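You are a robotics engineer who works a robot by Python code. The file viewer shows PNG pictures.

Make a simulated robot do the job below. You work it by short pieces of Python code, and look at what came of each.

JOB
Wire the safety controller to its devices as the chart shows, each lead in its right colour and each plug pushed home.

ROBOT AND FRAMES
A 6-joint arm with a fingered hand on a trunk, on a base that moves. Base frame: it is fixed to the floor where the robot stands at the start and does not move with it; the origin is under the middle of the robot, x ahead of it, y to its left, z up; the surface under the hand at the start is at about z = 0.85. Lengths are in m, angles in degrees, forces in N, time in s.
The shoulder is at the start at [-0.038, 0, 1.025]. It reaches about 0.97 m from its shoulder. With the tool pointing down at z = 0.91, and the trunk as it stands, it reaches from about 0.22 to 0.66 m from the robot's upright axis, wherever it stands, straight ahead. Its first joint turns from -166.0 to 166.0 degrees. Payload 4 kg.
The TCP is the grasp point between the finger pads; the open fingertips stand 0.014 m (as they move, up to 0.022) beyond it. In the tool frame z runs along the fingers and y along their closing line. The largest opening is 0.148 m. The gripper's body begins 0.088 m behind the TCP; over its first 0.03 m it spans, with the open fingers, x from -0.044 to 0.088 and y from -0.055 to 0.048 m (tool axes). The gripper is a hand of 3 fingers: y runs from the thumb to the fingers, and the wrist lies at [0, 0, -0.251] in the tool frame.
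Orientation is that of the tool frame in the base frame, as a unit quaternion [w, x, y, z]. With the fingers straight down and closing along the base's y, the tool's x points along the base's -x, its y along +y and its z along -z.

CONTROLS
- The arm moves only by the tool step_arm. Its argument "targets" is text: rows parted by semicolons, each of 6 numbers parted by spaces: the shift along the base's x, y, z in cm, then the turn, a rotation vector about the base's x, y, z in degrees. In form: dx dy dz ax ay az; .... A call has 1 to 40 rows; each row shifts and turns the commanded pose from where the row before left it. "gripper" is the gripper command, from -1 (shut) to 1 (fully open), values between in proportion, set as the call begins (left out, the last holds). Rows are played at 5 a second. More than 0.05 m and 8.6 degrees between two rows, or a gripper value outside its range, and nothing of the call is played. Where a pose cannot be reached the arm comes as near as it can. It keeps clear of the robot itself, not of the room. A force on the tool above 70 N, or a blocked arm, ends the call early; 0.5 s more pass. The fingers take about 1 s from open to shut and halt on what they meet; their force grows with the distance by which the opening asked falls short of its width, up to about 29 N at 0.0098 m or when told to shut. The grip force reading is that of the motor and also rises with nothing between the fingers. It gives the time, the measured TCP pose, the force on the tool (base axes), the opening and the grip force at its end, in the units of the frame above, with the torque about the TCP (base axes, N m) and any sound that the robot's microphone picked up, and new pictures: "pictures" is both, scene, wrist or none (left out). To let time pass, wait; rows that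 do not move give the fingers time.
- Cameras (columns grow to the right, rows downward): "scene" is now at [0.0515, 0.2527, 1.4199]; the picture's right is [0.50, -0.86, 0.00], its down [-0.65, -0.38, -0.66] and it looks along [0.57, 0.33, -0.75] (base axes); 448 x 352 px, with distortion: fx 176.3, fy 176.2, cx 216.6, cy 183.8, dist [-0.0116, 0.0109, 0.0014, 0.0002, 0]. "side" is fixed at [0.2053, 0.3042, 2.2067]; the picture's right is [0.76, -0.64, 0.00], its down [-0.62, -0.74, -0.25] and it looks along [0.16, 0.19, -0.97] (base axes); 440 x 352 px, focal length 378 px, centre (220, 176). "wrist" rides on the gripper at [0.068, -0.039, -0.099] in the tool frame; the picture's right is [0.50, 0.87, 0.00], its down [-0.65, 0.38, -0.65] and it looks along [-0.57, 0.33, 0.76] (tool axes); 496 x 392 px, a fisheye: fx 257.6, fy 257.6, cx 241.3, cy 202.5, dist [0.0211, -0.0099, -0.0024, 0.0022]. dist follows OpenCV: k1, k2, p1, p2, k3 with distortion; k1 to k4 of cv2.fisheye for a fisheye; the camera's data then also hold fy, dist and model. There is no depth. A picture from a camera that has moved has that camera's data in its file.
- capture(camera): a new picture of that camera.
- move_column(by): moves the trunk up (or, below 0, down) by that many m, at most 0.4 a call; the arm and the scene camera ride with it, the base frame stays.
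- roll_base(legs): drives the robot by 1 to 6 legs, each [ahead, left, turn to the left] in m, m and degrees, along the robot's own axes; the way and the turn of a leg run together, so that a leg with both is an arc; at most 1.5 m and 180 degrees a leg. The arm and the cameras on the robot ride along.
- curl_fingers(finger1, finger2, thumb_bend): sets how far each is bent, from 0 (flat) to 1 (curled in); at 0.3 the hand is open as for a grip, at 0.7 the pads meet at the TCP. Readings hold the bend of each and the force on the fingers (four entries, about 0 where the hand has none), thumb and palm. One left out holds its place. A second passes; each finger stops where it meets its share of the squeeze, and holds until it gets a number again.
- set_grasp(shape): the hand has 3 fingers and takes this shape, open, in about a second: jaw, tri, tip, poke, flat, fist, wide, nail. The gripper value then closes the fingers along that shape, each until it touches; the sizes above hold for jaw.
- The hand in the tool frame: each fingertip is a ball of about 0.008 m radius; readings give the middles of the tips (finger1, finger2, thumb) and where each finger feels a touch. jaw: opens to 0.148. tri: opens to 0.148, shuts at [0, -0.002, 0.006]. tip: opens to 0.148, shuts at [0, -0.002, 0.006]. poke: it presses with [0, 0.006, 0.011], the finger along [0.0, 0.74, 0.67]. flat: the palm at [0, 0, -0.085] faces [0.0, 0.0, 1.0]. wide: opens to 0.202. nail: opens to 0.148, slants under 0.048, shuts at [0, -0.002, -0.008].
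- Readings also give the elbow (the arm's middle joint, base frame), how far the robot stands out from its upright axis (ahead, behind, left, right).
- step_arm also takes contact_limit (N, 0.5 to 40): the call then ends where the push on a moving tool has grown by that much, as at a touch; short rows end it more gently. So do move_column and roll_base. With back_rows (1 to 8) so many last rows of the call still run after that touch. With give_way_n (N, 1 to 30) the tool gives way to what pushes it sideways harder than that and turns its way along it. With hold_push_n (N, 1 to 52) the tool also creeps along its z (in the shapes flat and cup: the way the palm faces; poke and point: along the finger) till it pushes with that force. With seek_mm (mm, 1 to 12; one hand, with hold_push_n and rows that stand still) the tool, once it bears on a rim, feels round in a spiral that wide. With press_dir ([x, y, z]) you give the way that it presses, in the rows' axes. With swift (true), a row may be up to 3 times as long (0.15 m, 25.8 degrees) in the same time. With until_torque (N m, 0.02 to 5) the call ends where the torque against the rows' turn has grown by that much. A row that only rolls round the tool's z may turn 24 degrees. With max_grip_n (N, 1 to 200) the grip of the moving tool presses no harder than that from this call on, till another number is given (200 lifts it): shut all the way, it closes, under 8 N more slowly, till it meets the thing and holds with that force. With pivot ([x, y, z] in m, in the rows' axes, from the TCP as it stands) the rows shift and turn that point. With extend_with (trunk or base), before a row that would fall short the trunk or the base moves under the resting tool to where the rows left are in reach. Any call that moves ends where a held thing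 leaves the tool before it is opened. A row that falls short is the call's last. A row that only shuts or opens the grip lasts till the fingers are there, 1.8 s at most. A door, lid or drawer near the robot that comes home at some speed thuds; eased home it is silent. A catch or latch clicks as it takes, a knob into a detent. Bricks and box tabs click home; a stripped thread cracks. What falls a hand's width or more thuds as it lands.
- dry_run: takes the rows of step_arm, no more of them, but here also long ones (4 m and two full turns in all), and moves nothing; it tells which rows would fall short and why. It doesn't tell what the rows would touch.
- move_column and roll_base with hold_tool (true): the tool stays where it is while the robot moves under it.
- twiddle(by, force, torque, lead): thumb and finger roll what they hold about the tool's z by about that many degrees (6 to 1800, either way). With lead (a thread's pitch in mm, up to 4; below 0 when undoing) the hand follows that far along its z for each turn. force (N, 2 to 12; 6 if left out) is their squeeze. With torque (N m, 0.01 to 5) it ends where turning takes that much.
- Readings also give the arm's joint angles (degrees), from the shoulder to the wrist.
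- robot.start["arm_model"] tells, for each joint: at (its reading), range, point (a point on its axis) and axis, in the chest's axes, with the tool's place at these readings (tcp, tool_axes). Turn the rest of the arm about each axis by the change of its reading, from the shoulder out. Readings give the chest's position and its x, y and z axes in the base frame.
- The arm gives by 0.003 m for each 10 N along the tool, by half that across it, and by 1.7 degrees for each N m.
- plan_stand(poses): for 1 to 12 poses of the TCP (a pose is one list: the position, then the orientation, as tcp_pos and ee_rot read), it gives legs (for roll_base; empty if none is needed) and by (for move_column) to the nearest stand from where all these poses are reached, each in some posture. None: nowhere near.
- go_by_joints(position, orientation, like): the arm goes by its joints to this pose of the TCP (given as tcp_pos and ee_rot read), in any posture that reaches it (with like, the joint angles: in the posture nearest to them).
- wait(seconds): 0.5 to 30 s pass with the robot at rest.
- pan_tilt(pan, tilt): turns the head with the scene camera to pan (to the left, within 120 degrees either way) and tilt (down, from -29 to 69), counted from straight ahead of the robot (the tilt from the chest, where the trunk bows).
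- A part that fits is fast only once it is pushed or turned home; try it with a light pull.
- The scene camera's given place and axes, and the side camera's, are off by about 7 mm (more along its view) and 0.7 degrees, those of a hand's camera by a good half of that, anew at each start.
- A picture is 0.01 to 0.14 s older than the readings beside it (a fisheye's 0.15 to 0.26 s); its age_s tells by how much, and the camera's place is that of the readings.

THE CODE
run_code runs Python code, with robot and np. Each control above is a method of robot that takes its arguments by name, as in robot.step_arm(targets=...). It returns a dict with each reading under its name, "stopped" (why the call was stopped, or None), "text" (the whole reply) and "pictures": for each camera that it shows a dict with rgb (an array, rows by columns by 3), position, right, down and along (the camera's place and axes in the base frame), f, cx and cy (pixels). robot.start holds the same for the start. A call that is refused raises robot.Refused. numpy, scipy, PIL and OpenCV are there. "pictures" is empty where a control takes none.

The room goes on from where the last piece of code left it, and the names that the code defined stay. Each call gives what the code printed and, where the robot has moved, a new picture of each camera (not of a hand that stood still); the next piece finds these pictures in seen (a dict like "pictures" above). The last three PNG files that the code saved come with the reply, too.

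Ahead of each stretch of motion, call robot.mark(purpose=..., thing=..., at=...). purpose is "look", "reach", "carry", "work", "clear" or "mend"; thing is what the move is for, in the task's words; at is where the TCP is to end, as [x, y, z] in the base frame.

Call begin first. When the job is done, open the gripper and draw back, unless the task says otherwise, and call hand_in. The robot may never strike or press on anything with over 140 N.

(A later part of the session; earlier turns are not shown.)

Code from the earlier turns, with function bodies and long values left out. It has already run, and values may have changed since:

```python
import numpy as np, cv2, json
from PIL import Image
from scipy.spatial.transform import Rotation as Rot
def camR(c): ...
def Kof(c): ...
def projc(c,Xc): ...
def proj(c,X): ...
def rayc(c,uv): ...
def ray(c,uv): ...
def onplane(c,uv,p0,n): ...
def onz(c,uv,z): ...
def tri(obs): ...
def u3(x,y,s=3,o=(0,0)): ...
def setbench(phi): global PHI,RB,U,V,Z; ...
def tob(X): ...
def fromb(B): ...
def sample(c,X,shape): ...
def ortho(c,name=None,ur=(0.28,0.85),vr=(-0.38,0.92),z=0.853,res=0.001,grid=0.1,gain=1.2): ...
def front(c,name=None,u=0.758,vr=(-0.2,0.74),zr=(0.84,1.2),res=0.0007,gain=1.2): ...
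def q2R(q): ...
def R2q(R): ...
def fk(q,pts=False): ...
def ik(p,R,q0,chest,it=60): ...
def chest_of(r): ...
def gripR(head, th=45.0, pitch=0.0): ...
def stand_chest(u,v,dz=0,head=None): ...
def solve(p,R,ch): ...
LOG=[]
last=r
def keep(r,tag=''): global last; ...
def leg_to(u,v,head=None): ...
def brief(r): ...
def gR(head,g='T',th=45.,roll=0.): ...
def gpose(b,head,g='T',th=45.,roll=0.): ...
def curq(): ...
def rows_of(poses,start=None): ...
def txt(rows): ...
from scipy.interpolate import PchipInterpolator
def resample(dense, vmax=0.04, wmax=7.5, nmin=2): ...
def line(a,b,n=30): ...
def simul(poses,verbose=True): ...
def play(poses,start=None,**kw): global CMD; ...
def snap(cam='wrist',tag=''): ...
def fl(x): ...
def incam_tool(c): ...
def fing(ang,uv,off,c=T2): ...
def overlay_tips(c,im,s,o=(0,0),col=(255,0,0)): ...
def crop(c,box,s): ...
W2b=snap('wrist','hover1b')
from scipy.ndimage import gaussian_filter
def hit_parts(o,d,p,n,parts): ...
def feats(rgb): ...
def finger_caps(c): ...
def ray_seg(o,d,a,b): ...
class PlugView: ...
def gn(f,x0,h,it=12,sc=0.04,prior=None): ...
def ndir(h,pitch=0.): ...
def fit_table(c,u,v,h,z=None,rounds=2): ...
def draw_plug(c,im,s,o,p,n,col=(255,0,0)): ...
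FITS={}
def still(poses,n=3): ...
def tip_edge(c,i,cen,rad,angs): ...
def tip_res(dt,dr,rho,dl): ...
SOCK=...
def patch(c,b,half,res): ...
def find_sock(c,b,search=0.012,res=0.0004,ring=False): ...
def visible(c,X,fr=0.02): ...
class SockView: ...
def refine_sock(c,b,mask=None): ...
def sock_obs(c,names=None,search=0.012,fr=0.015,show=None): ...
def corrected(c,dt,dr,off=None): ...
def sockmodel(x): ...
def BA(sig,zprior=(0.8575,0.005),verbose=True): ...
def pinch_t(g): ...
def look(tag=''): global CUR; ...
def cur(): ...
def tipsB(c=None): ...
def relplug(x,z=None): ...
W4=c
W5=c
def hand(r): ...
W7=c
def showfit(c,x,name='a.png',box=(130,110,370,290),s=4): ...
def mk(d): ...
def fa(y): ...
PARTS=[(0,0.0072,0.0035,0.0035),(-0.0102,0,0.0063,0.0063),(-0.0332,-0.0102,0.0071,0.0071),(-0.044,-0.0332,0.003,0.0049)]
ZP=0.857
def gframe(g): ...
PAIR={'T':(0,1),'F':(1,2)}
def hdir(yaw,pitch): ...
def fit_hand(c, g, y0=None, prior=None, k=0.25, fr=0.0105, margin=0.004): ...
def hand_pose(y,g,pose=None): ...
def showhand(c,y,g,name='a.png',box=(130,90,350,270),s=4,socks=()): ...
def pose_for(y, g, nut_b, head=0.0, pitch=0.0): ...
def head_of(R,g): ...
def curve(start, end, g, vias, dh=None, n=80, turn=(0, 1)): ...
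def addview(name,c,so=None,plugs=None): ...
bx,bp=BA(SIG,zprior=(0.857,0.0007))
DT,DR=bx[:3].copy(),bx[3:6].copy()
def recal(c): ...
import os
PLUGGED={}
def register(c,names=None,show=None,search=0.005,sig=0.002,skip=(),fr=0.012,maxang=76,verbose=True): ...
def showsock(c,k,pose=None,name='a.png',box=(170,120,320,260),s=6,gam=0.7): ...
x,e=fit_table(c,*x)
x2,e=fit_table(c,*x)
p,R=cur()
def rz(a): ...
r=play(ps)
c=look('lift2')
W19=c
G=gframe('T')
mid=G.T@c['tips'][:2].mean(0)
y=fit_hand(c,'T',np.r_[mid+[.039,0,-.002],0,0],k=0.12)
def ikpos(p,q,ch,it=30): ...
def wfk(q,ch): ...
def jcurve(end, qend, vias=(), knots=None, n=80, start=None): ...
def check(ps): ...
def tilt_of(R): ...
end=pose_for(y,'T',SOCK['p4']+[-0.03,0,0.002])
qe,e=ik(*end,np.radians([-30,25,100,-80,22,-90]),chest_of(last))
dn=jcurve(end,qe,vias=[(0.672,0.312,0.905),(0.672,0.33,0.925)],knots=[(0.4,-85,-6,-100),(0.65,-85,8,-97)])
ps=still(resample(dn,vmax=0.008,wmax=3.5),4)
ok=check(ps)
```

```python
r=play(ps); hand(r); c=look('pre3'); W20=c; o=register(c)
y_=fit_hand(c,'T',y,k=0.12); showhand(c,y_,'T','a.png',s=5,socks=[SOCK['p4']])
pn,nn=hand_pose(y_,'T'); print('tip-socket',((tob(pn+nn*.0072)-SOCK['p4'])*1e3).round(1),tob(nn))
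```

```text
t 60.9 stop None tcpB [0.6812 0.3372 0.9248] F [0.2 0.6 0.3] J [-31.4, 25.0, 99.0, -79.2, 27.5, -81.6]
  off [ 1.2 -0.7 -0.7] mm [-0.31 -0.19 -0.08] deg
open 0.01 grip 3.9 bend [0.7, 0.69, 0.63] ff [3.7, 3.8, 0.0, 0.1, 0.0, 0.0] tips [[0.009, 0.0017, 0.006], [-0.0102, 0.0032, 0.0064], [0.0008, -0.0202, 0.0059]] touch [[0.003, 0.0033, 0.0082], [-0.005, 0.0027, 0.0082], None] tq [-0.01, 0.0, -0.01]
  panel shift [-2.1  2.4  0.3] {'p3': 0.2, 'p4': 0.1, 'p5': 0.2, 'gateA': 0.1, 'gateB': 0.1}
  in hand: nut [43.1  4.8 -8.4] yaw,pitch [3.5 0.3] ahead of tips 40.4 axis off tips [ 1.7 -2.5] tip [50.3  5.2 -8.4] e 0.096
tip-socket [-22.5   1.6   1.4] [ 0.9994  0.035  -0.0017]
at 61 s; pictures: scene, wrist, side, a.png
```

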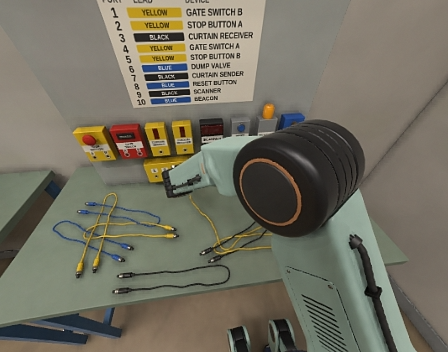

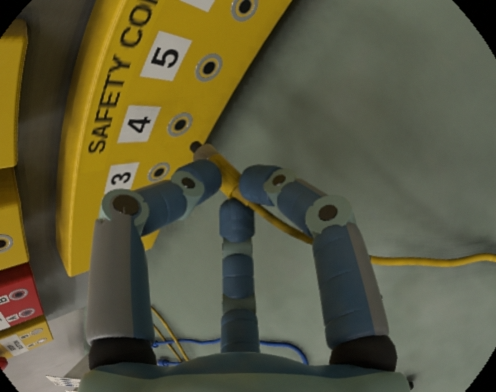

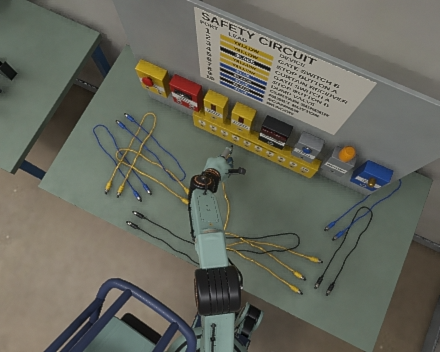

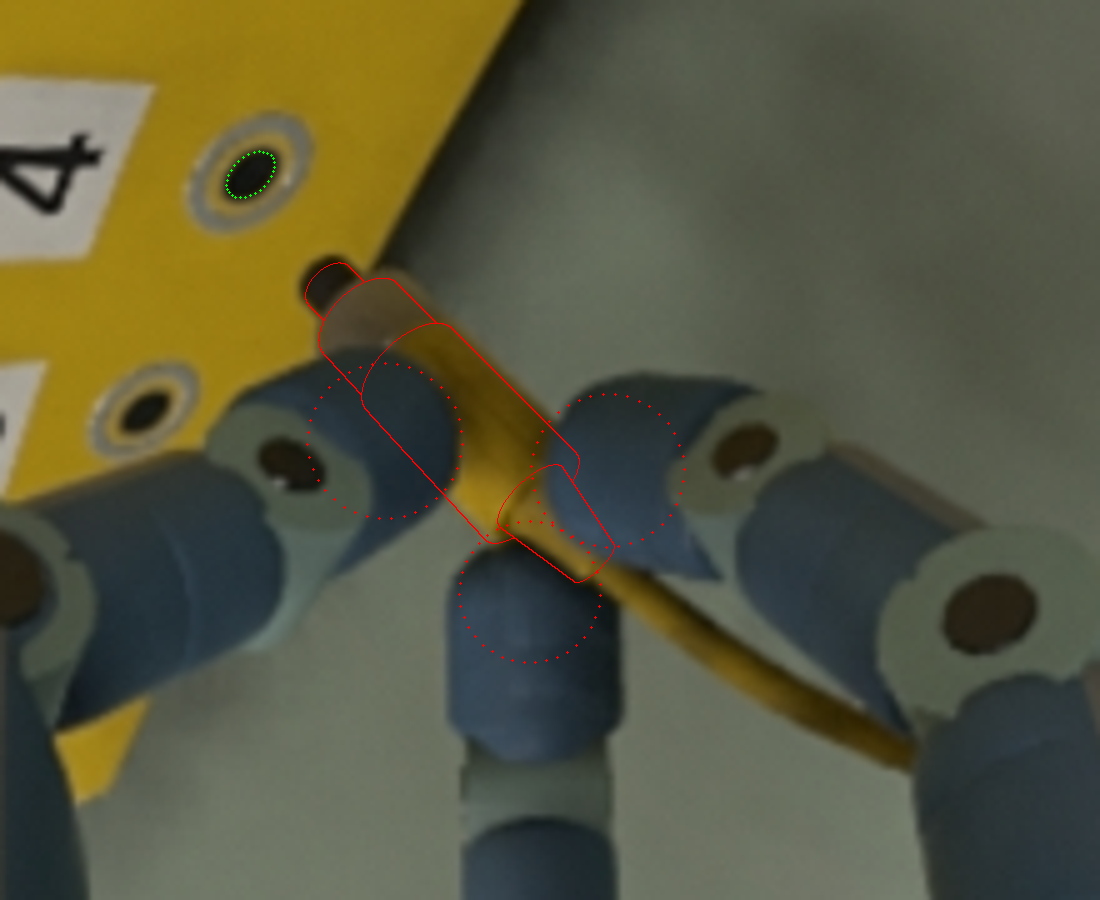

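```python
class PlugView:
    def __init__(s,c,p,n,margin=0.006,fr=0.0115,ss=3,xr=(-0.04,0.008)):
        s.c=c; s.ss=ss; o=np.array(c['position']); s.o=o
        uv=proj(c,[p+n*xr[1],p+n*xr[0]]); px=c['f']*(0.0075+margin)/np.linalg.norm(p-o)*1.3+5; H,Wd=c['rgb'].shape[:2]
        s.x0,s.y0=np.maximum(np.floor(uv.min(0)-px).astype(int),0); s.x1,s.y1=np.minimum(np.ceil(uv.max(0)+px).astype(int),[Wd,H])
        s.h,s.w=s.y1-s.y0,s.x1-s.x0
        gx,gy=np.meshgrid(s.x0+(np.arange(s.w*ss)+.5)/ss-.5,s.y0+(np.arange(s.h*ss)+.5)/ss-.5); s.d=ray(c,np.c_[gx.ravel(),gy.ravel()])
        gx,gy=np.meshgrid(np.arange(s.x0,s.x1),np.arange(s.y0,s.y1)); d=ray(c,np.c_[gx.ravel(),gy.ravel()])
        m=ray_seg(o,d,p+n*(xr[1]-0.003),p+n*(xr[0]+0.007))[0]<0.0075+margin; free=np.ones(len(d),bool)
        if c['name']=='wrist':
            for a,b in finger_caps(c): free&=ray_seg(o,d,a,b)[0]>fr
        im=c['rgb'][s.y0:s.y1,s.x0:s.x1]; free&=im.reshape(-1,3).astype(int).sum(1)>6; m&=free
        s.m=m; F=feats(im); s.F=F.reshape(-1,3)[m]; s.BG=None
        if margin<0.0051:
            lab,_=hit_parts(o,d,p,n,PARTS+[(-0.07,-0.044,0.003,0.003)]); k=max(2,int(round(c['f']*0.0013/np.linalg.norm(p-o))))
            known=(free&~(cv2.dilate((lab>0).reshape(s.h,s.w).astype(np.uint8),cv2.getStructuringElement(2,(2*k+1,2*k+1))).ravel()>0)).reshape(s.h,s.w).astype(float)
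            num=0; den=0
            for sg,wt in((1.,1),(2.,1e-2),(5.,1e-4),(15.,1e-6)): num=num+wt*gaussian_filter(F*known[...,None],(sg,sg,0)); den=den+wt*gaussian_filter(known,sg)
            s.BG=(num/(den[...,None]+1e-15)).reshape(-1,3)[m]
    def cover(s,p,n,parts):
        lab,_=hit_parts(s.o,s.d,p,n,list(parts)+[(-0.056,parts[-1][0],0.0022,0.0022)]); lab=lab.reshape(s.h,s.ss,s.w,s.ss); A=[]
        for ks in((1,),(2,),(3,4,5)): A.append(gaussian_filter(np.isin(lab,ks).mean((1,3)),0.8).ravel()[s.m])
        A=np.array(A).T; return np.c_[A,1-A.sum(1)]
    def res(s,p,n,parts=None):
        A=s.cover(p,n,parts or PARTS); F=s.F
        if s.BG is not None: F=F-A[:,3:]*s.BG; A=A[:,:3]
        C=np.linalg.solve(A.T@A+1e-3*np.eye(A.shape[1]),A.T@F); return (A@C-F).ravel()
TOUCH=[]
def note_touch(r,g='T'):
    t=r.get('touch')
    if t and all(t[i] is not None for i in PAIR[g]): TOUCH.append(np.mean([t[i] for i in PAIR[g]],0))
def fit_hand(c,g,y0=None,prior=None,k=0.15,fr=0.0105,ahead=0.039,verbose=True):
    G=gframe(g); mid=G.T@(np.mean(TOUCH,0) if TOUCH else c['tips'][list(PAIR[g])].mean(0)+G[:,2]*-0.0017)
    y=np.r_[mid+[ahead,0,0],0,0] if y0 is None else np.array(y0,float)
    pose=lambda y:(c['tcp']+c['R']@G@y[:3],c['R']@G@hdir(y[3],y[4]))
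    def pri(y):
        d=hdir(y[3],y[4]); at=y[:3]+d*(mid[0]-y[0])/d[0]-mid
        r=[at[1]/0.001,at[2]/0.001]+([y[3]/5,y[4]/5] if prior is None else [(y[3]-prior[0])/prior[1],(y[4]-prior[2])/prior[3]])
        return np.repeat(np.array(r)*k/5,25)
    for mg in((0.007,0.005,0.004) if y0 is None else(0.005,0.004)):
        pv=PlugView(c,*pose(y),margin=mg,fr=fr)
        y,e=gn(lambda y:np.r_[pv.res(*pose(y)),pri(y)],y,[2e-4,2e-4,3e-4,.7,1.],it=15)
    d=hdir(y[3],y[4]); at=y[:3]+d*(mid[0]-y[0])/d[0]-mid
    if verbose: print('  in hand: nut',(y[:3]*1e3).round(1),'yaw,pitch',y[3:].round(1),'ahead of touch %.1f'%((y[0]-mid[0])*1e3),'axis off touch',(at[1:]*1e3).round(1),'tip',((y[:3]+d*.0072)*1e3).round(1),'e %.3f'%e)
    return y
note_touch(r); fit_hand(W19,'T',y); fit_hand(W20,'T',y)
r=keep(robot.curl_fingers(finger1=0.75,finger2=0.75)); hand(r); TOUCH=[]; note_touch(r)
r=keep(robot.wait(seconds=0.5)); hand(r); note_touch(r)
c=look('pre4'); W21=c; o=register(c); y=fit_hand(c,'T',y); showhand(c,y,'T','a.png',s=5,socks=[SOCK['p4']])
pn,nn=hand_pose(y,'T'); print('tip-socket',((tob(pn+nn*.0072)-SOCK['p4'])*1e3).round(1),tob(nn))
```

```text
in hand: nut [42.3  3.  -8.3] yaw,pitch [1.6 0.4] ahead of touch 38.6 axis off touch [ 0.9 -0.6] tip [49.5  3.2 -8.2] e 0.021
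  in hand: nut [42.3  3.8 -6.9] yaw,pitch [3.7 1.7] ahead of touch 38.6 axis off touch [ 0.3 -0.1] tip [49.5  4.3 -6.7] e 0.021
open 0.0088 grip 7.1 bend [0.7, 0.7, 0.63] ff [7.2, 7.0, 0.0, 0.0, 0.0, 0.1] tips [[0.0083, 0.0016, 0.0053], [-0.009, 0.0017, 0.0047], [0.0008, -0.0202, 0.0059]] touch [[0.0034, 0.0024, 0.0059], [-0.0038, 0.0022, 0.006], None] tq [0.02, 0.04, 0.02]
open 0.0088 grip 6.9 bend [0.7, 0.7, 0.63] ff [7.1, 7.0, 0.0, 0.0, 0.0, 0.0] tips [[0.0083, 0.0016, 0.0053], [-0.009, 0.0017, 0.0047], [0.0008, -0.0202, 0.0059]] touch [[0.0046, 0.0025, 0.0061], [-0.0045, 0.0023, 0.0074], None] tq [-0.02, -0.03, 0.0]
  panel shift [-2.1  2.5  0.3] {'p3': 0.2, 'p4': 0.1, 'p5': 0.2, 'gateA': 0.2, 'gateB': 0.1}
  in hand: nut [42.5  3.8 -5.5] yaw,pitch [4.5 1.4] ahead of touch 39.7 axis off touch [ 0.6 -0.3] tip [49.7  4.4 -5.4] e 0.022
tip-socket [-23.1   0.8   4.5] [0.9984 0.0531 0.0178]
at 62 s; pictures: scene, wrist, side, a.png
```

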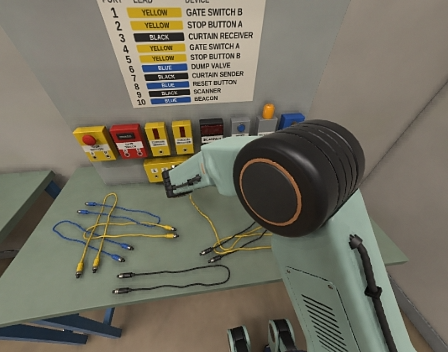

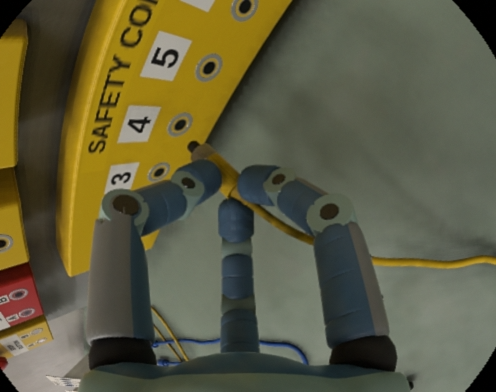

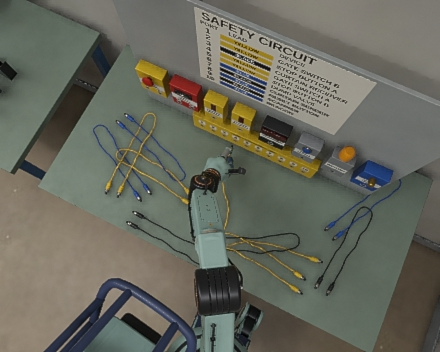

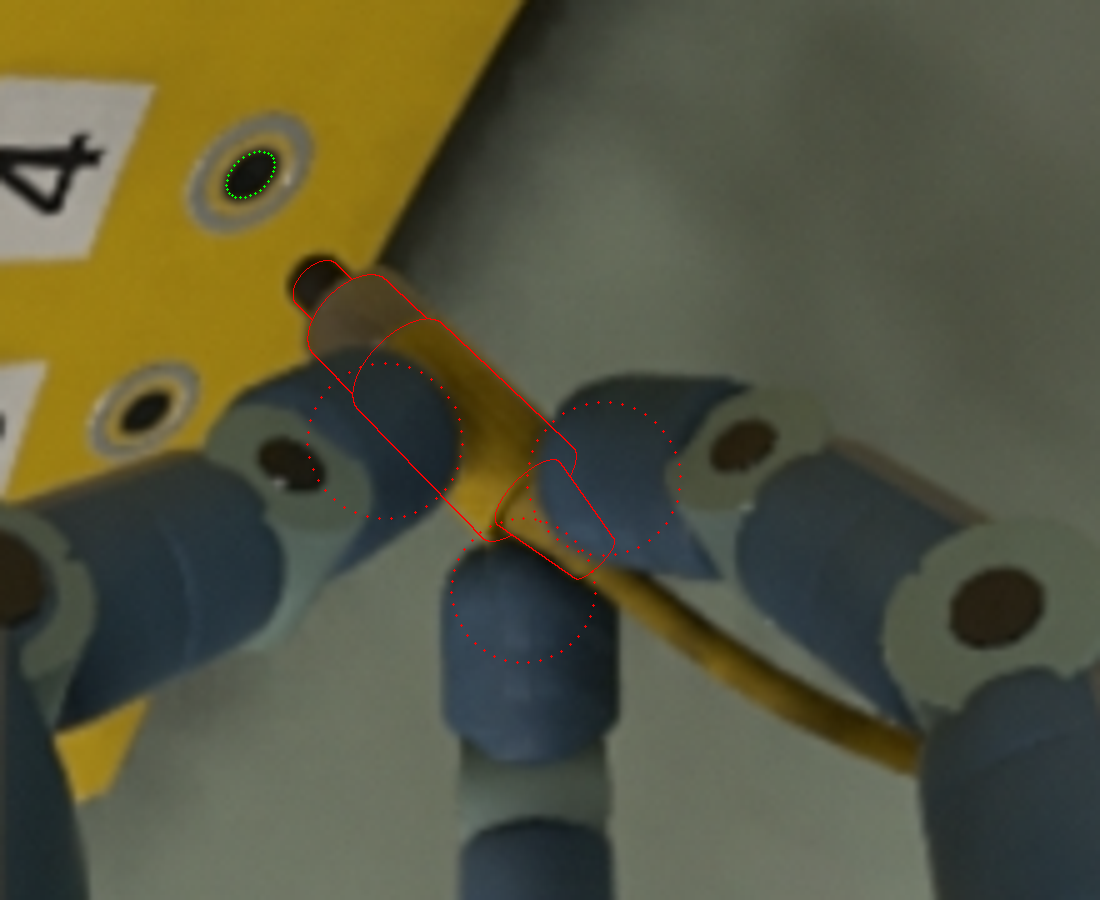

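```python
y_use=y.copy(); y_use[1]-=0.0004
robot.mark(purpose="work",thing="yellow plug into port 4",at=fl(pose_for(y_use,'T',SOCK['p4'])[0]))
end=pose_for(y_use,'T',SOCK['p4']+[-0.0112,0,0]); ps=still(resample(line(cur(),end),vmax=0.007),4)
r=play(ps); c=look('pre5'); o=register(c); pn,nn=hand_pose(y_use,'T'); d=tob(pn+nn*.0072)-SOCK['p4']; print('tip-socket',(d*1e3).round(1),tob(nn))
tiles=[showsock(c,'p4',(pn,nn),None,box=(165,110,285,230),s=4)]
p,R=cur(); p_pre=p.copy(); corr=fromb([0,-d[1],-d[2]]); prev=(p,R)
for i in range(3):
    t=(p+corr+U*0.003*(i+1),R); r=play([t]*4,start=prev); prev=t; note=[l_ for l_ in r['text'].split('\n') if 'sound' in l_ or 'mean force' in l_]; print(note); hand(r)
    c=look('in%d'%i); o=register(c); pn,nn=hand_pose(y_use,'T'); print('tip-socket',((tob(pn+nn*.0072)-SOCK['p4'])*1e3).round(1))
    tiles.append(showsock(c,'p4',(pn,nn),None,box=(165,110,285,230),s=4))
    if r['stopped'] or -tob(r['mean force'])[0]>4: break
Image.fromarray(np.hstack(tiles)).save('a.png')
```

```text
t 64.0 stop None tcpB [0.7018 0.3394 0.9222] F [ 0.2 -0.1 -1.1] J [-31.0, 28.2, 92.8, -71.3, 29.6, -87.6]
  off [ 2.9 -2.3  1.1] mm [ 0.33 -0.11 -0.1 ] deg
  panel shift [-2.3  2.1  0.4] {'p5': 0.2, 'p6': 0.2, 'gateB': 0.1}
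tip-socket [-2.5 -0.1  0.9] [ 1.     -0.0014  0.0006]
t 64.9 stop None tcpB [0.7034 0.3398 0.9205] F [-2.5  0.1 -0.4] J [-30.8, 28.5, 92.3, -71.0, 29.5, -88.0]
  off [ 0.3 -1.5 -0.6] mm [ 0.05 -0.08 -0.02] deg
['mean force: [-1.94, -0.68, -0.69]']
open 0.0089 grip 7.5 bend [0.7, 0.7, 0.63] ff [7.2, 7.2, 0.0, 0.0, 0.0, 0.1] tips [[0.0083, 0.0016, 0.0053], [-0.009, 0.0017, 0.0047], [0.0008, -0.0202, 0.0059]] touch [[0.0042, 0.0026, 0.0063], [-0.0039, 0.002, 0.0074], None] tq [-0.02, -0.01, 0.01]
  panel shift [-0.9  2.4 -1. ] {'p4': 0.2, 'p5': 0.1, 'p6': 0.1, 'gateB': 0.0}
tip-socket [-0.3 -0.5  0.4]
t 65.8 stop None tcpB [0.7054 0.3399 0.9205] F [-4.4 -0.3 -0.5] J [-30.7, 28.8, 91.8, -70.5, 29.5, -88.7]
  off [-0.7 -1.4 -0.6] mm [-0.06  0.03  0.11] deg
['mean force: [-3.78, -1.86, -0.29]']
open 0.0096 grip 7.6 bend [0.7, 0.7, 0.63] ff [7.7, 7.4, 0.0, 0.0, 0.0, 0.0] tips [[0.0091, 0.0024, 0.0047], [-0.0085, 0.0029, 0.005], [0.0008, -0.0202, 0.0059]] touch [[0.0042, 0.0038, 0.0062], [-0.0042, 0.0034, 0.0065], None] tq [-0.01, 0.01, -0.02]
  panel shift [-1.3  2.8  0.5] {'p4': 0.3, 'p5': 0.2, 'p6': 0.1, 'gateB': 0.5, 'send': 0.2}
tip-socket [1.4 0.2 0.8]
at 66 s; pictures: scene, wrist, side, a.png
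```

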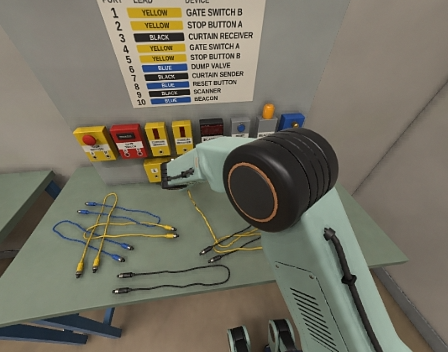

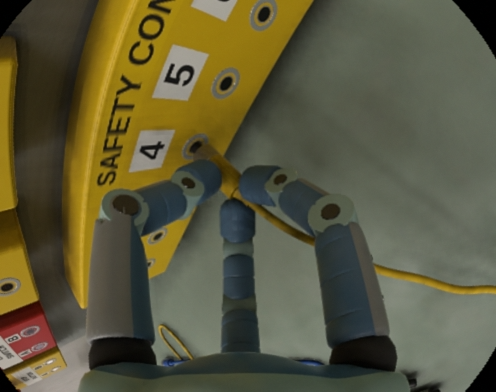

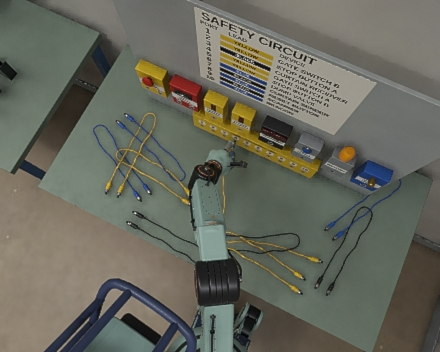

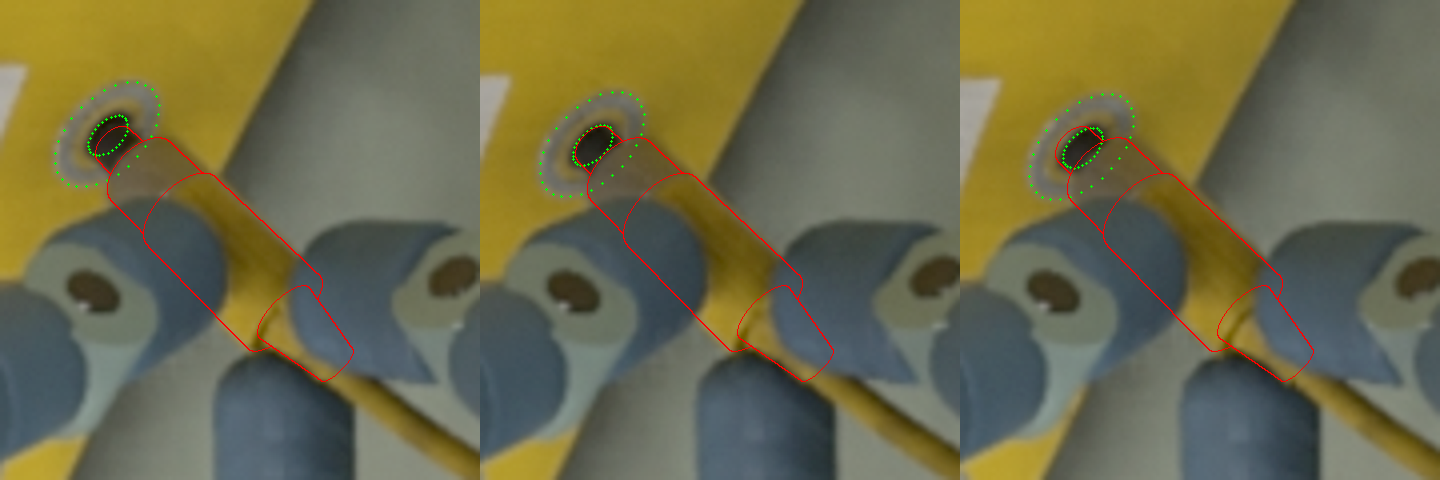

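```python
cs=[c_ for c_ in LOG if c_['name']=='wrist'][-4:]; print([c_['tag'] for c_ in cs])
def zoom(c,box,s,gam=0.6): return np.clip(255*(crop(c,box,s)/255.)**gam*1.15,0,255).astype(np.uint8)
t=[zoom(c_,(176,124,222,170),16) for c_ in cs]
Image.fromarray(np.vstack([np.hstack(t[:2]),np.hstack(t[2:])])).save('a.png')
```

```text
['pre4', 'pre5', 'in0', 'in1']
at 66 s; pictures: a.png
```

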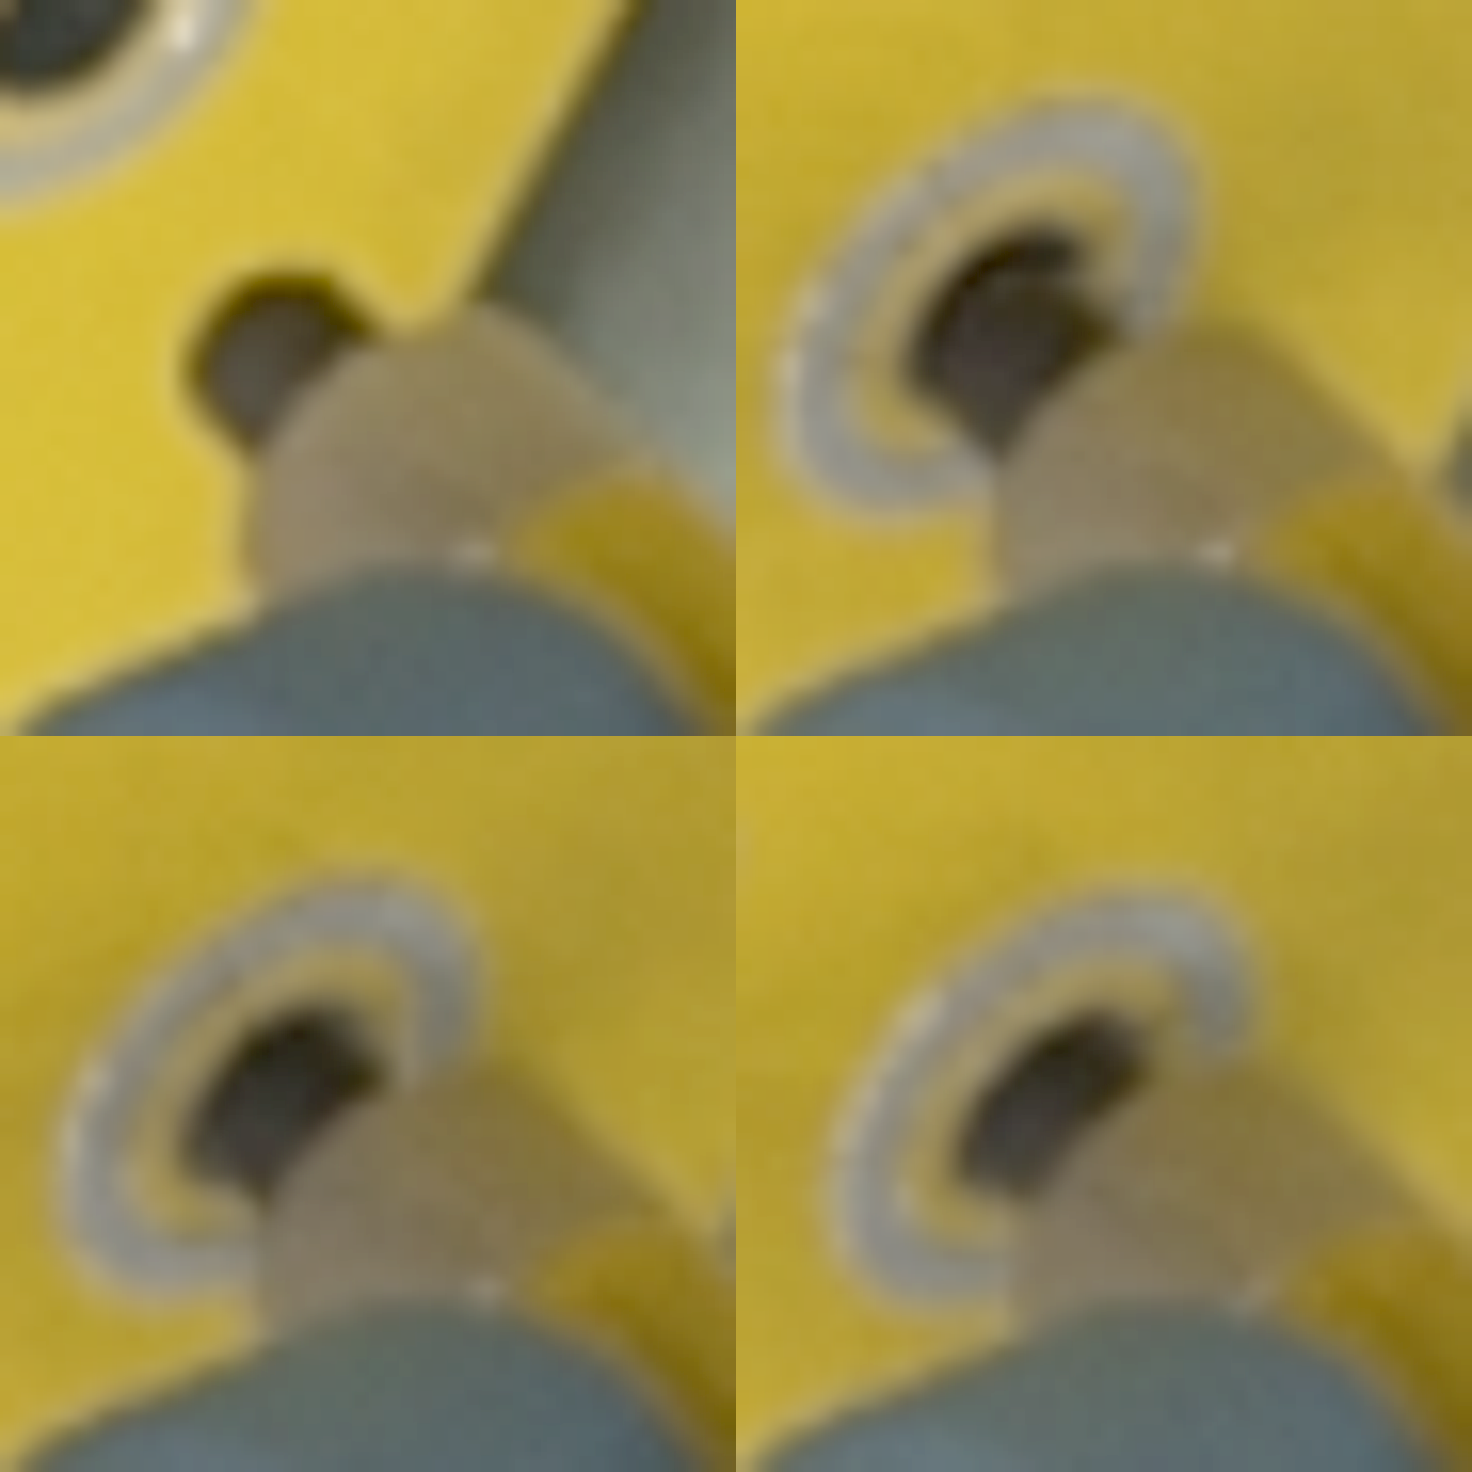

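```python
STD=set(robot.start.keys())|{'touch','mean force','joints allow a turn about the tool\'s z of'}
def extra(r): return {k:v for k,v in r.items() if k not in STD}
tiles=[]
for i in range(3):
    t=(prev[0]+U*0.0025+Z*0.0005,prev[1]); r=play([t]*4,start=prev); prev=t; print(tob(r['mean force']).round(1),extra(r)); hand(r)
    c=look('in%d'%(i+2)); o=register(c,skip=['p4']); pn,nn=hand_pose(y_use,'T'); print('tip-socket',((tob(pn+nn*.0072)-SOCK['p4'])*1e3).round(1))
    tiles.append(showsock(c,'p4',None,None,box=(165,110,285,230),s=4))
    if r['stopped'] or -tob(r['mean force'])[0]>8 or extra(r): break
Image.fromarray(np.hstack(tiles)).save('a.png')
```

```text
t 66.7 stop None tcpB [0.7072 0.3396 0.9228] F [-5.9  0.6  0.1] J [-30.6, 28.9, 91.5, -70.0, 29.5, -89.3]
  off [-1.4 -1.7  1.2] mm [-0.06  0.03  0.11] deg
[-6.5 -0.1  0. ] {}
open 0.0106 grip 8.4 bend [0.7, 0.69, 0.63] ff [8.2, 8.0, 0.0, 0.0, 0.0, 0.1] tips [[0.0086, 0.0025, 0.0039], [-0.0088, 0.0039, 0.0056], [0.0008, -0.0202, 0.0059]] touch [[0.0041, 0.0047, 0.0064], [-0.0038, 0.0043, 0.0066], None] tq [-0.04, 0.07, 0.03]
  panel shift [-2.   1.7  1.6] {'p5': 0.0, 'p6': 0.3, 'gateB': 0.7, 'send': 0.1}
tip-socket [ 2.8 -0.3  1. ]
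t 67.6 stop None tcpB [0.7089 0.3414 0.9224] F [-7.9 -0.6 -0.8] J [-30.5, 29.1, 90.9, -69.3, 29.5, -90.0]
  off [-2.2  0.1  0.3] mm [ 0.02  0.27 -0.14] deg
[-8.2 -0.3 -0.3] {}
open 0.0116 grip 8.9 bend [0.69, 0.69, 0.63] ff [8.7, 8.5, 0.0, 0.1, 0.0, 0.1] tips [[0.0096, 0.0032, 0.0046], [-0.009, 0.0049, 0.0054], [0.0008, -0.0202, 0.0059]] touch [[0.0044, 0.0043, 0.0061], [-0.0032, 0.0042, 0.0071], None] tq [-0.03, 0.12, 0.0]
  panel shift [-2.3  2.2  0.5] {'p5': 0.1, 'p6': 0.2, 'send': 0.1}
tip-socket [ 4.9 -0.   1.1]
at 68 s; pictures: scene, wrist, side, a.png
```

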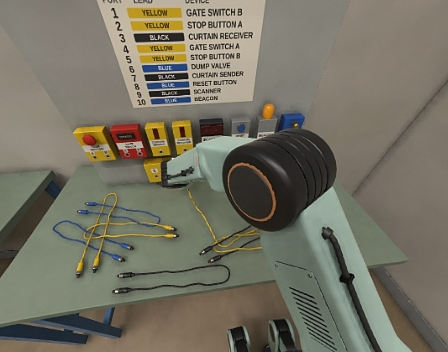

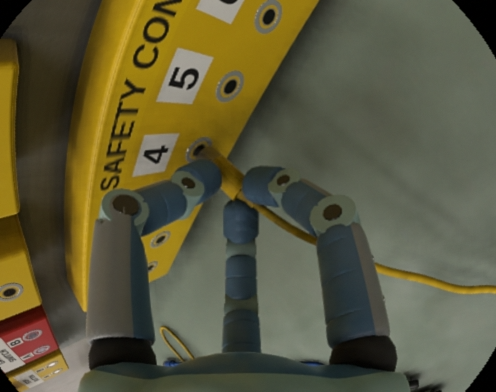

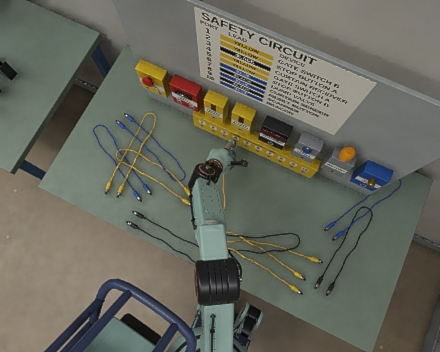

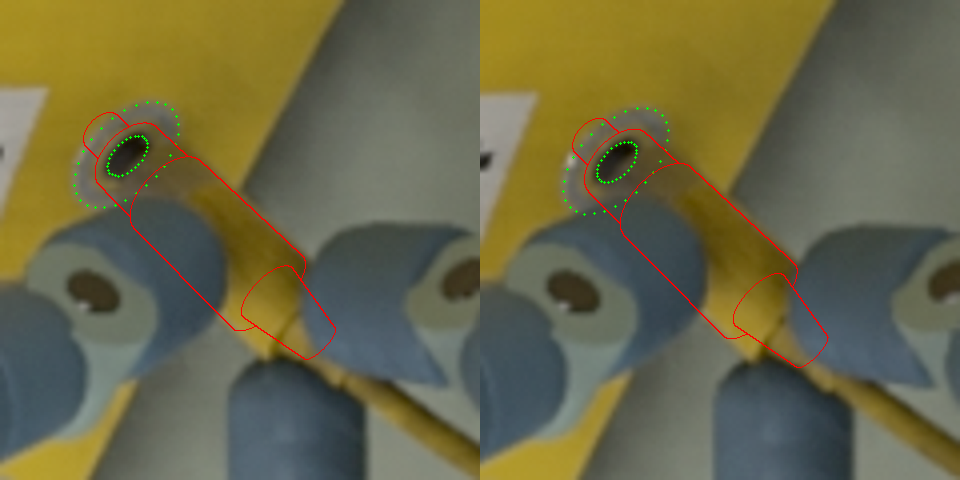

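```python
tiles=[]
for i in range(4):
    t=(prev[0]+U*0.0025+Z*0.0005,prev[1]); r=play([t]*4,start=prev); prev=t; print(tob(r['mean force']).round(1),extra(r)); hand(r)
    c=look('in%d'%(i+4)); o=register(c,skip=['p4']); pn,nn=hand_pose(y_use,'T'); print('tip-socket',((tob(pn+nn*.0072)-SOCK['p4'])*1e3).round(1))
    tiles.append(showsock(c,'p4',None,None,box=(175,120,275,220),s=4))
    if r['stopped'] or -tob(r['mean force'])[0]>13 or extra(r): break
print(r['text'].split('\n')[-3:])
Image.fromarray(np.hstack(tiles)).save('a.png')
```

```text
t 68.5 stop None tcpB [0.7113 0.3402 0.9226] F [-11.5   0.2  -0.4] J [-30.4, 29.3, 90.4, -68.8, 29.5, -90.8]
  off [-2.3 -1.1 -0. ] mm [-0.04  0.29  0.  ] deg
[-10.3  -0.   -0.5] {}
open 0.0127 grip 9.6 bend [0.69, 0.69, 0.63] ff [9.3, 9.2, 0.1, 0.0, 0.0, 0.1] tips [[0.0091, 0.0048, 0.0059], [-0.0089, 0.0055, 0.0051], [0.0008, -0.0202, 0.0059]] touch [[0.0044, 0.0045, 0.0078], [-0.0043, 0.0047, 0.0072], None] tq [-0.03, 0.07, 0.02]
  panel shift [-0.6  2.  -1.2] {'p5': 0.2, 'p6': 0.1, 'send': 0.2}
tip-socket [ 6.5 -0.2  2.2]
t 69.4 stop None tcpB [0.7117 0.3416 0.9243] F [-12.4  -1.1  -0.1] J [-30.3, 29.4, 90.0, -68.1, 29.6, -91.5]
  off [-4.4  0.3  1.2] mm [-0.06  0.4  -0.11] deg
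[-12.9  -0.4  -0.4] {}
open 0.0135 grip 9.9 bend [0.68, 0.69, 0.63] ff [10.0, 9.9, 0.0, 0.1, 0.0, 0.0] tips [[0.0098, 0.0054, 0.0058], [-0.0094, 0.007, 0.0047], [0.0008, -0.0202, 0.0059]] touch [[0.0048, 0.0061, 0.0073], [-0.0035, 0.0058, 0.0075], None] tq [-0.09, 0.12, 0.02]
  panel shift [-0.4  3.4  0.2] {'p5': 0.3, 'p6': 0.1, 'send': 0.5}
tip-socket [ 8.2 -0.1  2.6]
t 70.3 stop None tcpB [0.7158 0.3411 0.9244] F [-9.3  0.1  0.3] J [-30.1, 29.7, 89.4, -67.7, 29.6, -92.2]
  off [-2.8 -0.2  0.8] mm [ 0.02  0.27 -0.14] deg
[-10.2  -0.   -0.2] {'heard': 'snap'}
open 0.0131 grip 8.8 bend [0.68, 0.69, 0.63] ff [8.8, 8.6, 0.0, 0.0, 0.0, 0.0] tips [[0.0098, 0.0054, 0.0058], [-0.0086, 0.0062, 0.005], [0.0008, -0.0202, 0.0059]] touch [[0.0059, 0.0064, 0.007], [-0.0039, 0.006, 0.0072], None] tq [-0.04, 0.05, -0.01]
  panel shift [-1.3  1.3  1.3] {'p2': 0.5, 'p5': 0.1, 'p6': 0.1, 'send': 0.3}
tip-socket [11.5 -0.1  3.1]
['chest axes: [[0.8903, 0.4154, -0.1866], [-0.4229, 0.9062, 0.0], [0.1691, 0.0789, 0.9824]]', 'head pan, tilt: [-8.1, 45.0]', 'heard: snap']
at 70 s; pictures: scene, wrist, side, a.png
```

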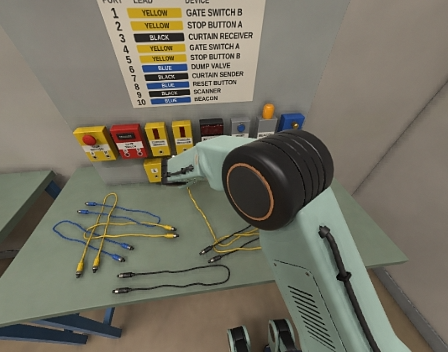

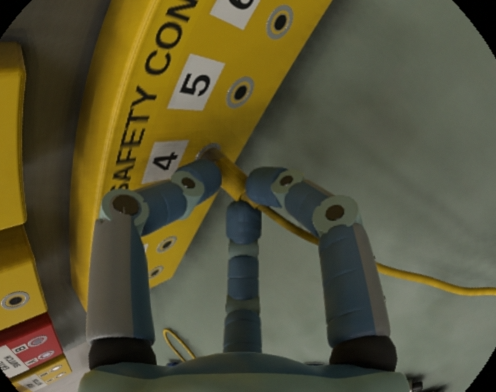

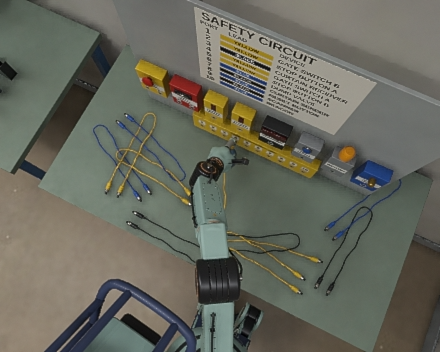

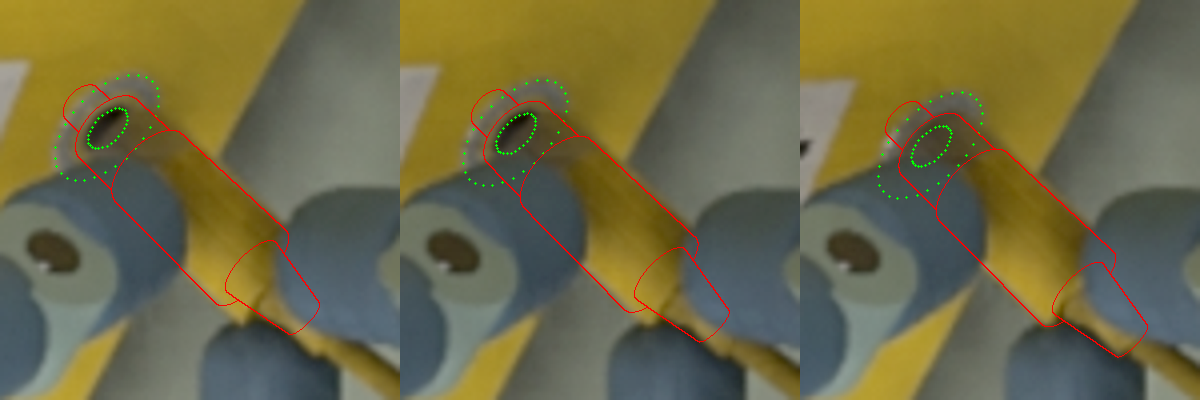

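```python
t=(prev[0]-U*0.0105-Z*0.003,prev[1]); ps=[(prev[0]+(t[0]-prev[0])*a,prev[1]) for a in(.35,.7,1,1,1,1)]
r=play(ps,start=prev); prev=t; print(tob(r['mean force']).round(1),extra(r)); hand(r)
c=look('pull'); W22=c; o=register(c,skip=['p4']); TOUCH=[]; note_touch(r); yy=fit_hand(c,'T',y_use)
pn,nn=hand_pose(yy,'T'); print('nut-socket',((tob(pn)-SOCK['p4'])*1e3).round(1),tob(nn))
showsock(c,'p4',None,'a.png',box=(175,120,275,220),s=7);
```

```text
t 71.6 stop None tcpB [0.7108 0.3397 0.9204] F [ 4.5  0.  -0.7] J [-30.4, 29.2, 91.2, -70.6, 29.3, -88.9]
  off [ 2.7 -1.6 -0.2] mm [-0.08  0.14 -0.01] deg
[ 3.5 -0.4 -0.7] {}
open 0.0087 grip 5.7 bend [0.7, 0.7, 0.63] ff [6.0, 5.6, 0.0, 0.0, 0.1, 0.0] tips [[0.0095, 0.0019, 0.0047], [-0.009, 0.0009, 0.0041], [0.0008, -0.0202, 0.0059]] touch [[0.0038, 0.0006, 0.0059], [-0.0042, 0.0012, 0.0064], None] tq [0.01, -0.04, -0.01]
  panel shift [0.  2.2 0.6] {'p5': 0.2, 'p6': 0.1, 'send': 0.1}
  in hand: nut [43.   4.1 -6.3] yaw,pitch [ 5.1 -1.7] ahead of touch 39.3 axis off touch [ 0.4 -0.2] tip [50.2  4.8 -6.5] e 0.029
nut-socket [-0.2 -0.1 -1.6] [ 0.9986  0.0067 -0.0522]
at 72 s; pictures: scene, wrist, side, a.png
```

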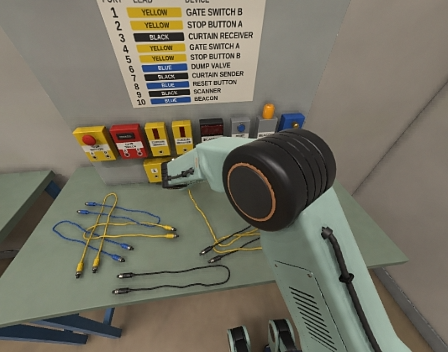

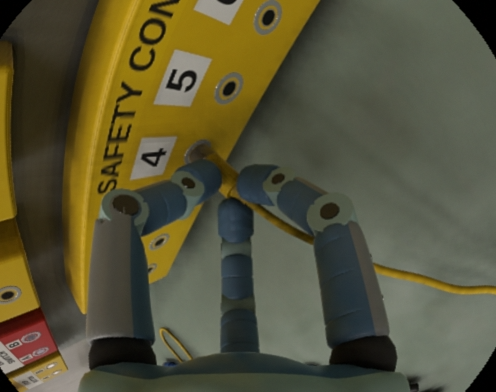

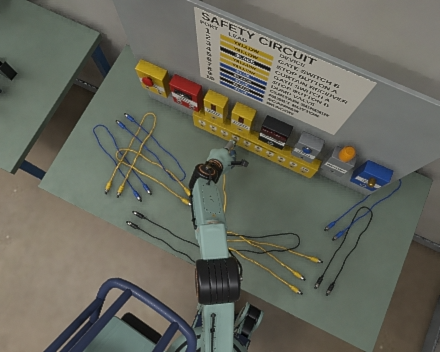

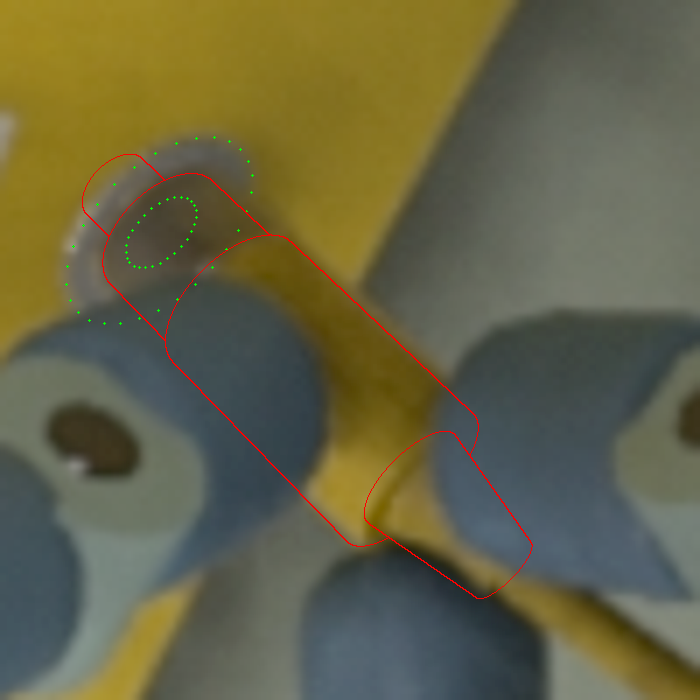

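```python
PLUGGED['p4']='yC'
OPEN=-0.64; BACK=0.0405
def grasp_pose(x,z):
    n=ndir(x[2]); b=tob(fromb([x[0],x[1],0])+n*(.021-BACK)); return gpose([b[0],b[1],z],x[2],'T')
def go(ps,gate=True,**kw):
    Q,mg,e=simul(ps)
    if gate:
        t=robot.dry_run(targets=txt(rows_of(ps)[:40]))['text']
        assert t.startswith('every row is in reach'),t[:500]
        assert mg.min()>2 and e<0.004,'own model objects'
    r=play(ps,**kw)
    if extra(r): print(extra(r))
    return r
def reach(x,what,vias=None,dh=None,z=0.875,leave=True,top=0.96,turn=(0.12,0.88),run=True):
    p,R=cur(); end=grasp_pose(x,z); b=tob(p); e=tob(end[0])
    v=([b+[-0.012,0,0.02],b+[-0.04,0,max(0.04,top-b[2])]] if leave else [])+list(vias or [])+[e+[0,0,max(0.03,min(0.06,top-e[2]))]]
    ps=([(p,R)] if leave else [])+still(resample(curve((p,R),end,'T',v,dh=dh,turn=turn),vmax=0.035,wmax=7),4)
    if not run: return ps
    robot.mark(purpose="reach",thing=what,at=fl(grasp_pose(x,0.857)[0]))
    return go(ps,gripper=OPEN)
def locate(x,tag='hover',show=True,rounds=3):
    c=look(tag); x2,e=fit_table(c,*x,rounds=rounds); print('  plug',x2,'e %.3f'%e,'tips rel',relplug(x2)[:2].tolist())
    if show: showfit(c,x2,box=(140,80,370,260),s=3)
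    return x2
for k in('yD2','yD1','kC1','bC2'):
    x_,e=fit_table(corrected(W2b,DT,DR),*FITS[('W2b',k)],rounds=3); print(k,x_,e); bp[k]=x_
print({k:v.round(4).tolist() for k,v in bp.items()})
r=reach(bp['yD2'],"yellow lead's plug for port 5"); x=locate(bp['yD2'])
```

```text
yD2 [   0.3734   -0.0648 -104.0495] 0.027662650331486974
yD1 [   0.4155   -0.0496 -105.2246] 0.025723666946249116
kC1 [  0.438   -0.1274 172.0293] 0.013442975612701103
bC2 [  0.6132  -0.1318 151.7699] 0.015983462069409544
{'bA1': [0.6815, 0.7429, 77.4775], 'bA2': [0.6424, 0.7584, 76.9811], 'bB1': [0.4693, 0.5594, -117.1309], 'bB2': [0.4321, 0.5793, -119.1284], 'bC1': [0.6322, -0.0935, 152.2797], 'bC2': [0.6132, -0.1318, 151.7699], 'kA1': [0.3712, 0.5309, 89.101], 'kB1': [0.4283, 0.2875, 108.7053], 'kC1': [0.438, -0.1274, 172.0293], 'kC2': [0.4365, -0.1698, 171.681], 'yB1': [0.5215, 0.4153, -114.6032], 'yB2': [0.4876, 0.4079, -97.9018], 'yC1': [0.5386, -0.0687, -85.8312], 'yC2': [0.4988, -0.0855, -77.4394], 'yD1': [0.4155, -0.0496, -105.2246], 'yD2': [0.3734, -0.0648, -104.0495]}
rows 26 endJ [ -7.  12. 131. -52.  60. -28.] margin [125.  84.  13.  93.  50.  82.] min|J6| 30 err 0.0000 wrist umax 0.539
t 76.9 stop None tcpB [ 0.3739 -0.05    0.8851] F [-0.1  0.4  0.4] J [-6.6, 11.3, 131.8, -51.9, 59.0, -28.0]
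  off [-3.7 -2.2 -0.9] mm [ 0.2  -0.22  0.19] deg
  plug [  0.3787  -0.0622 -99.6725] e 0.019 tips rel [[-37.8, -23.4, 18.2], [-34.6, 14.0, 17.5]]
at 77 s; pictures: scene, wrist, side, a.png
```

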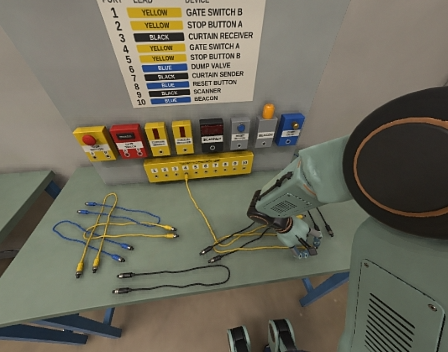

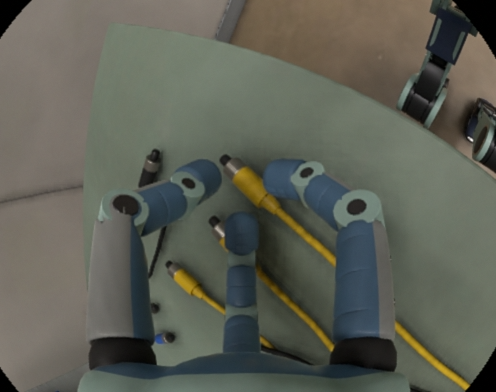

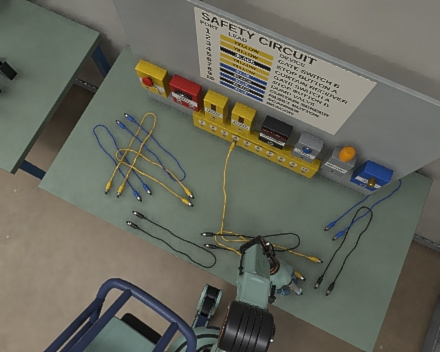

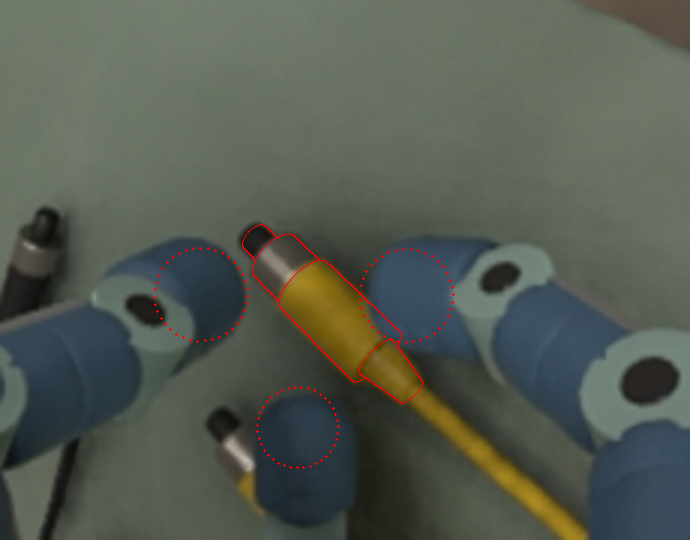

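```python
Wh=corrected(LOG[[i for i,c_ in enumerate(LOG) if c_['tag']=='hover'][-1]],DT,DR)
views=[]
for c_,x_ in((W4,(0.539,-0.071,-86.3)),(W5,(0.534,-0.072,-88.9)),(W7,(0.539,-0.0725,-83.7)),(W4,bp['yC2']),(W5,bp['yC2']),(W7,bp['yC2'])):
    c_=recal(c_); x_,e=fit_table(c_,*x_); pv=PlugView(c_,fromb([x_[0],x_[1],ZP])+ndir(x_[2])*.021,ndir(x_[2]),margin=.0052); views.append((pv,x_))
yv,e=gn(fa,np.r_[.0072,.0035,.0102,.0063,.0332,.0071,.044,.003,.0049,np.concatenate([v[1] for v in views])],[2e-4]*9+[2e-4,2e-4,.7]*len(views),it=10); print(yv[:9]*1000,e)
PARTS=mk(yv[:9])
def fit_free(c,x):
    pv=PlugView(c,fromb([x[0],x[1],ZP])+ndir(x[2])*.021,ndir(x[2]),margin=.0052)
    return gn(lambda y:pv.res(fromb([y[0],y[1],y[3]])+ndir(y[2])*.021,ndir(y[2])),[*x,ZP],[2e-4,2e-4,.7,6e-4],it=25)
x,e=fit_table(Wh,*x); print(x,e,fit_free(Wh,x),relplug(x)); showfit(Wh,x,box=(180,120,340,250),s=6)
```

```text
[ 7.3654  3.4075 10.3332  6.7941 33.7166  7.139  44.3072  3.1737  4.9591] 0.023277732685118315
[  0.3786  -0.0623 -99.2072] 0.019304782369879085 (array([  0.3786,  -0.0623, -99.2072,   0.857 ]), 0.02260523962011193) [[-38.1 -23.3  18.2]
 [-34.5  14.2  17.5]
 [-14.8  -7.2  39.2]]
at 77 s; pictures: a.png
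```

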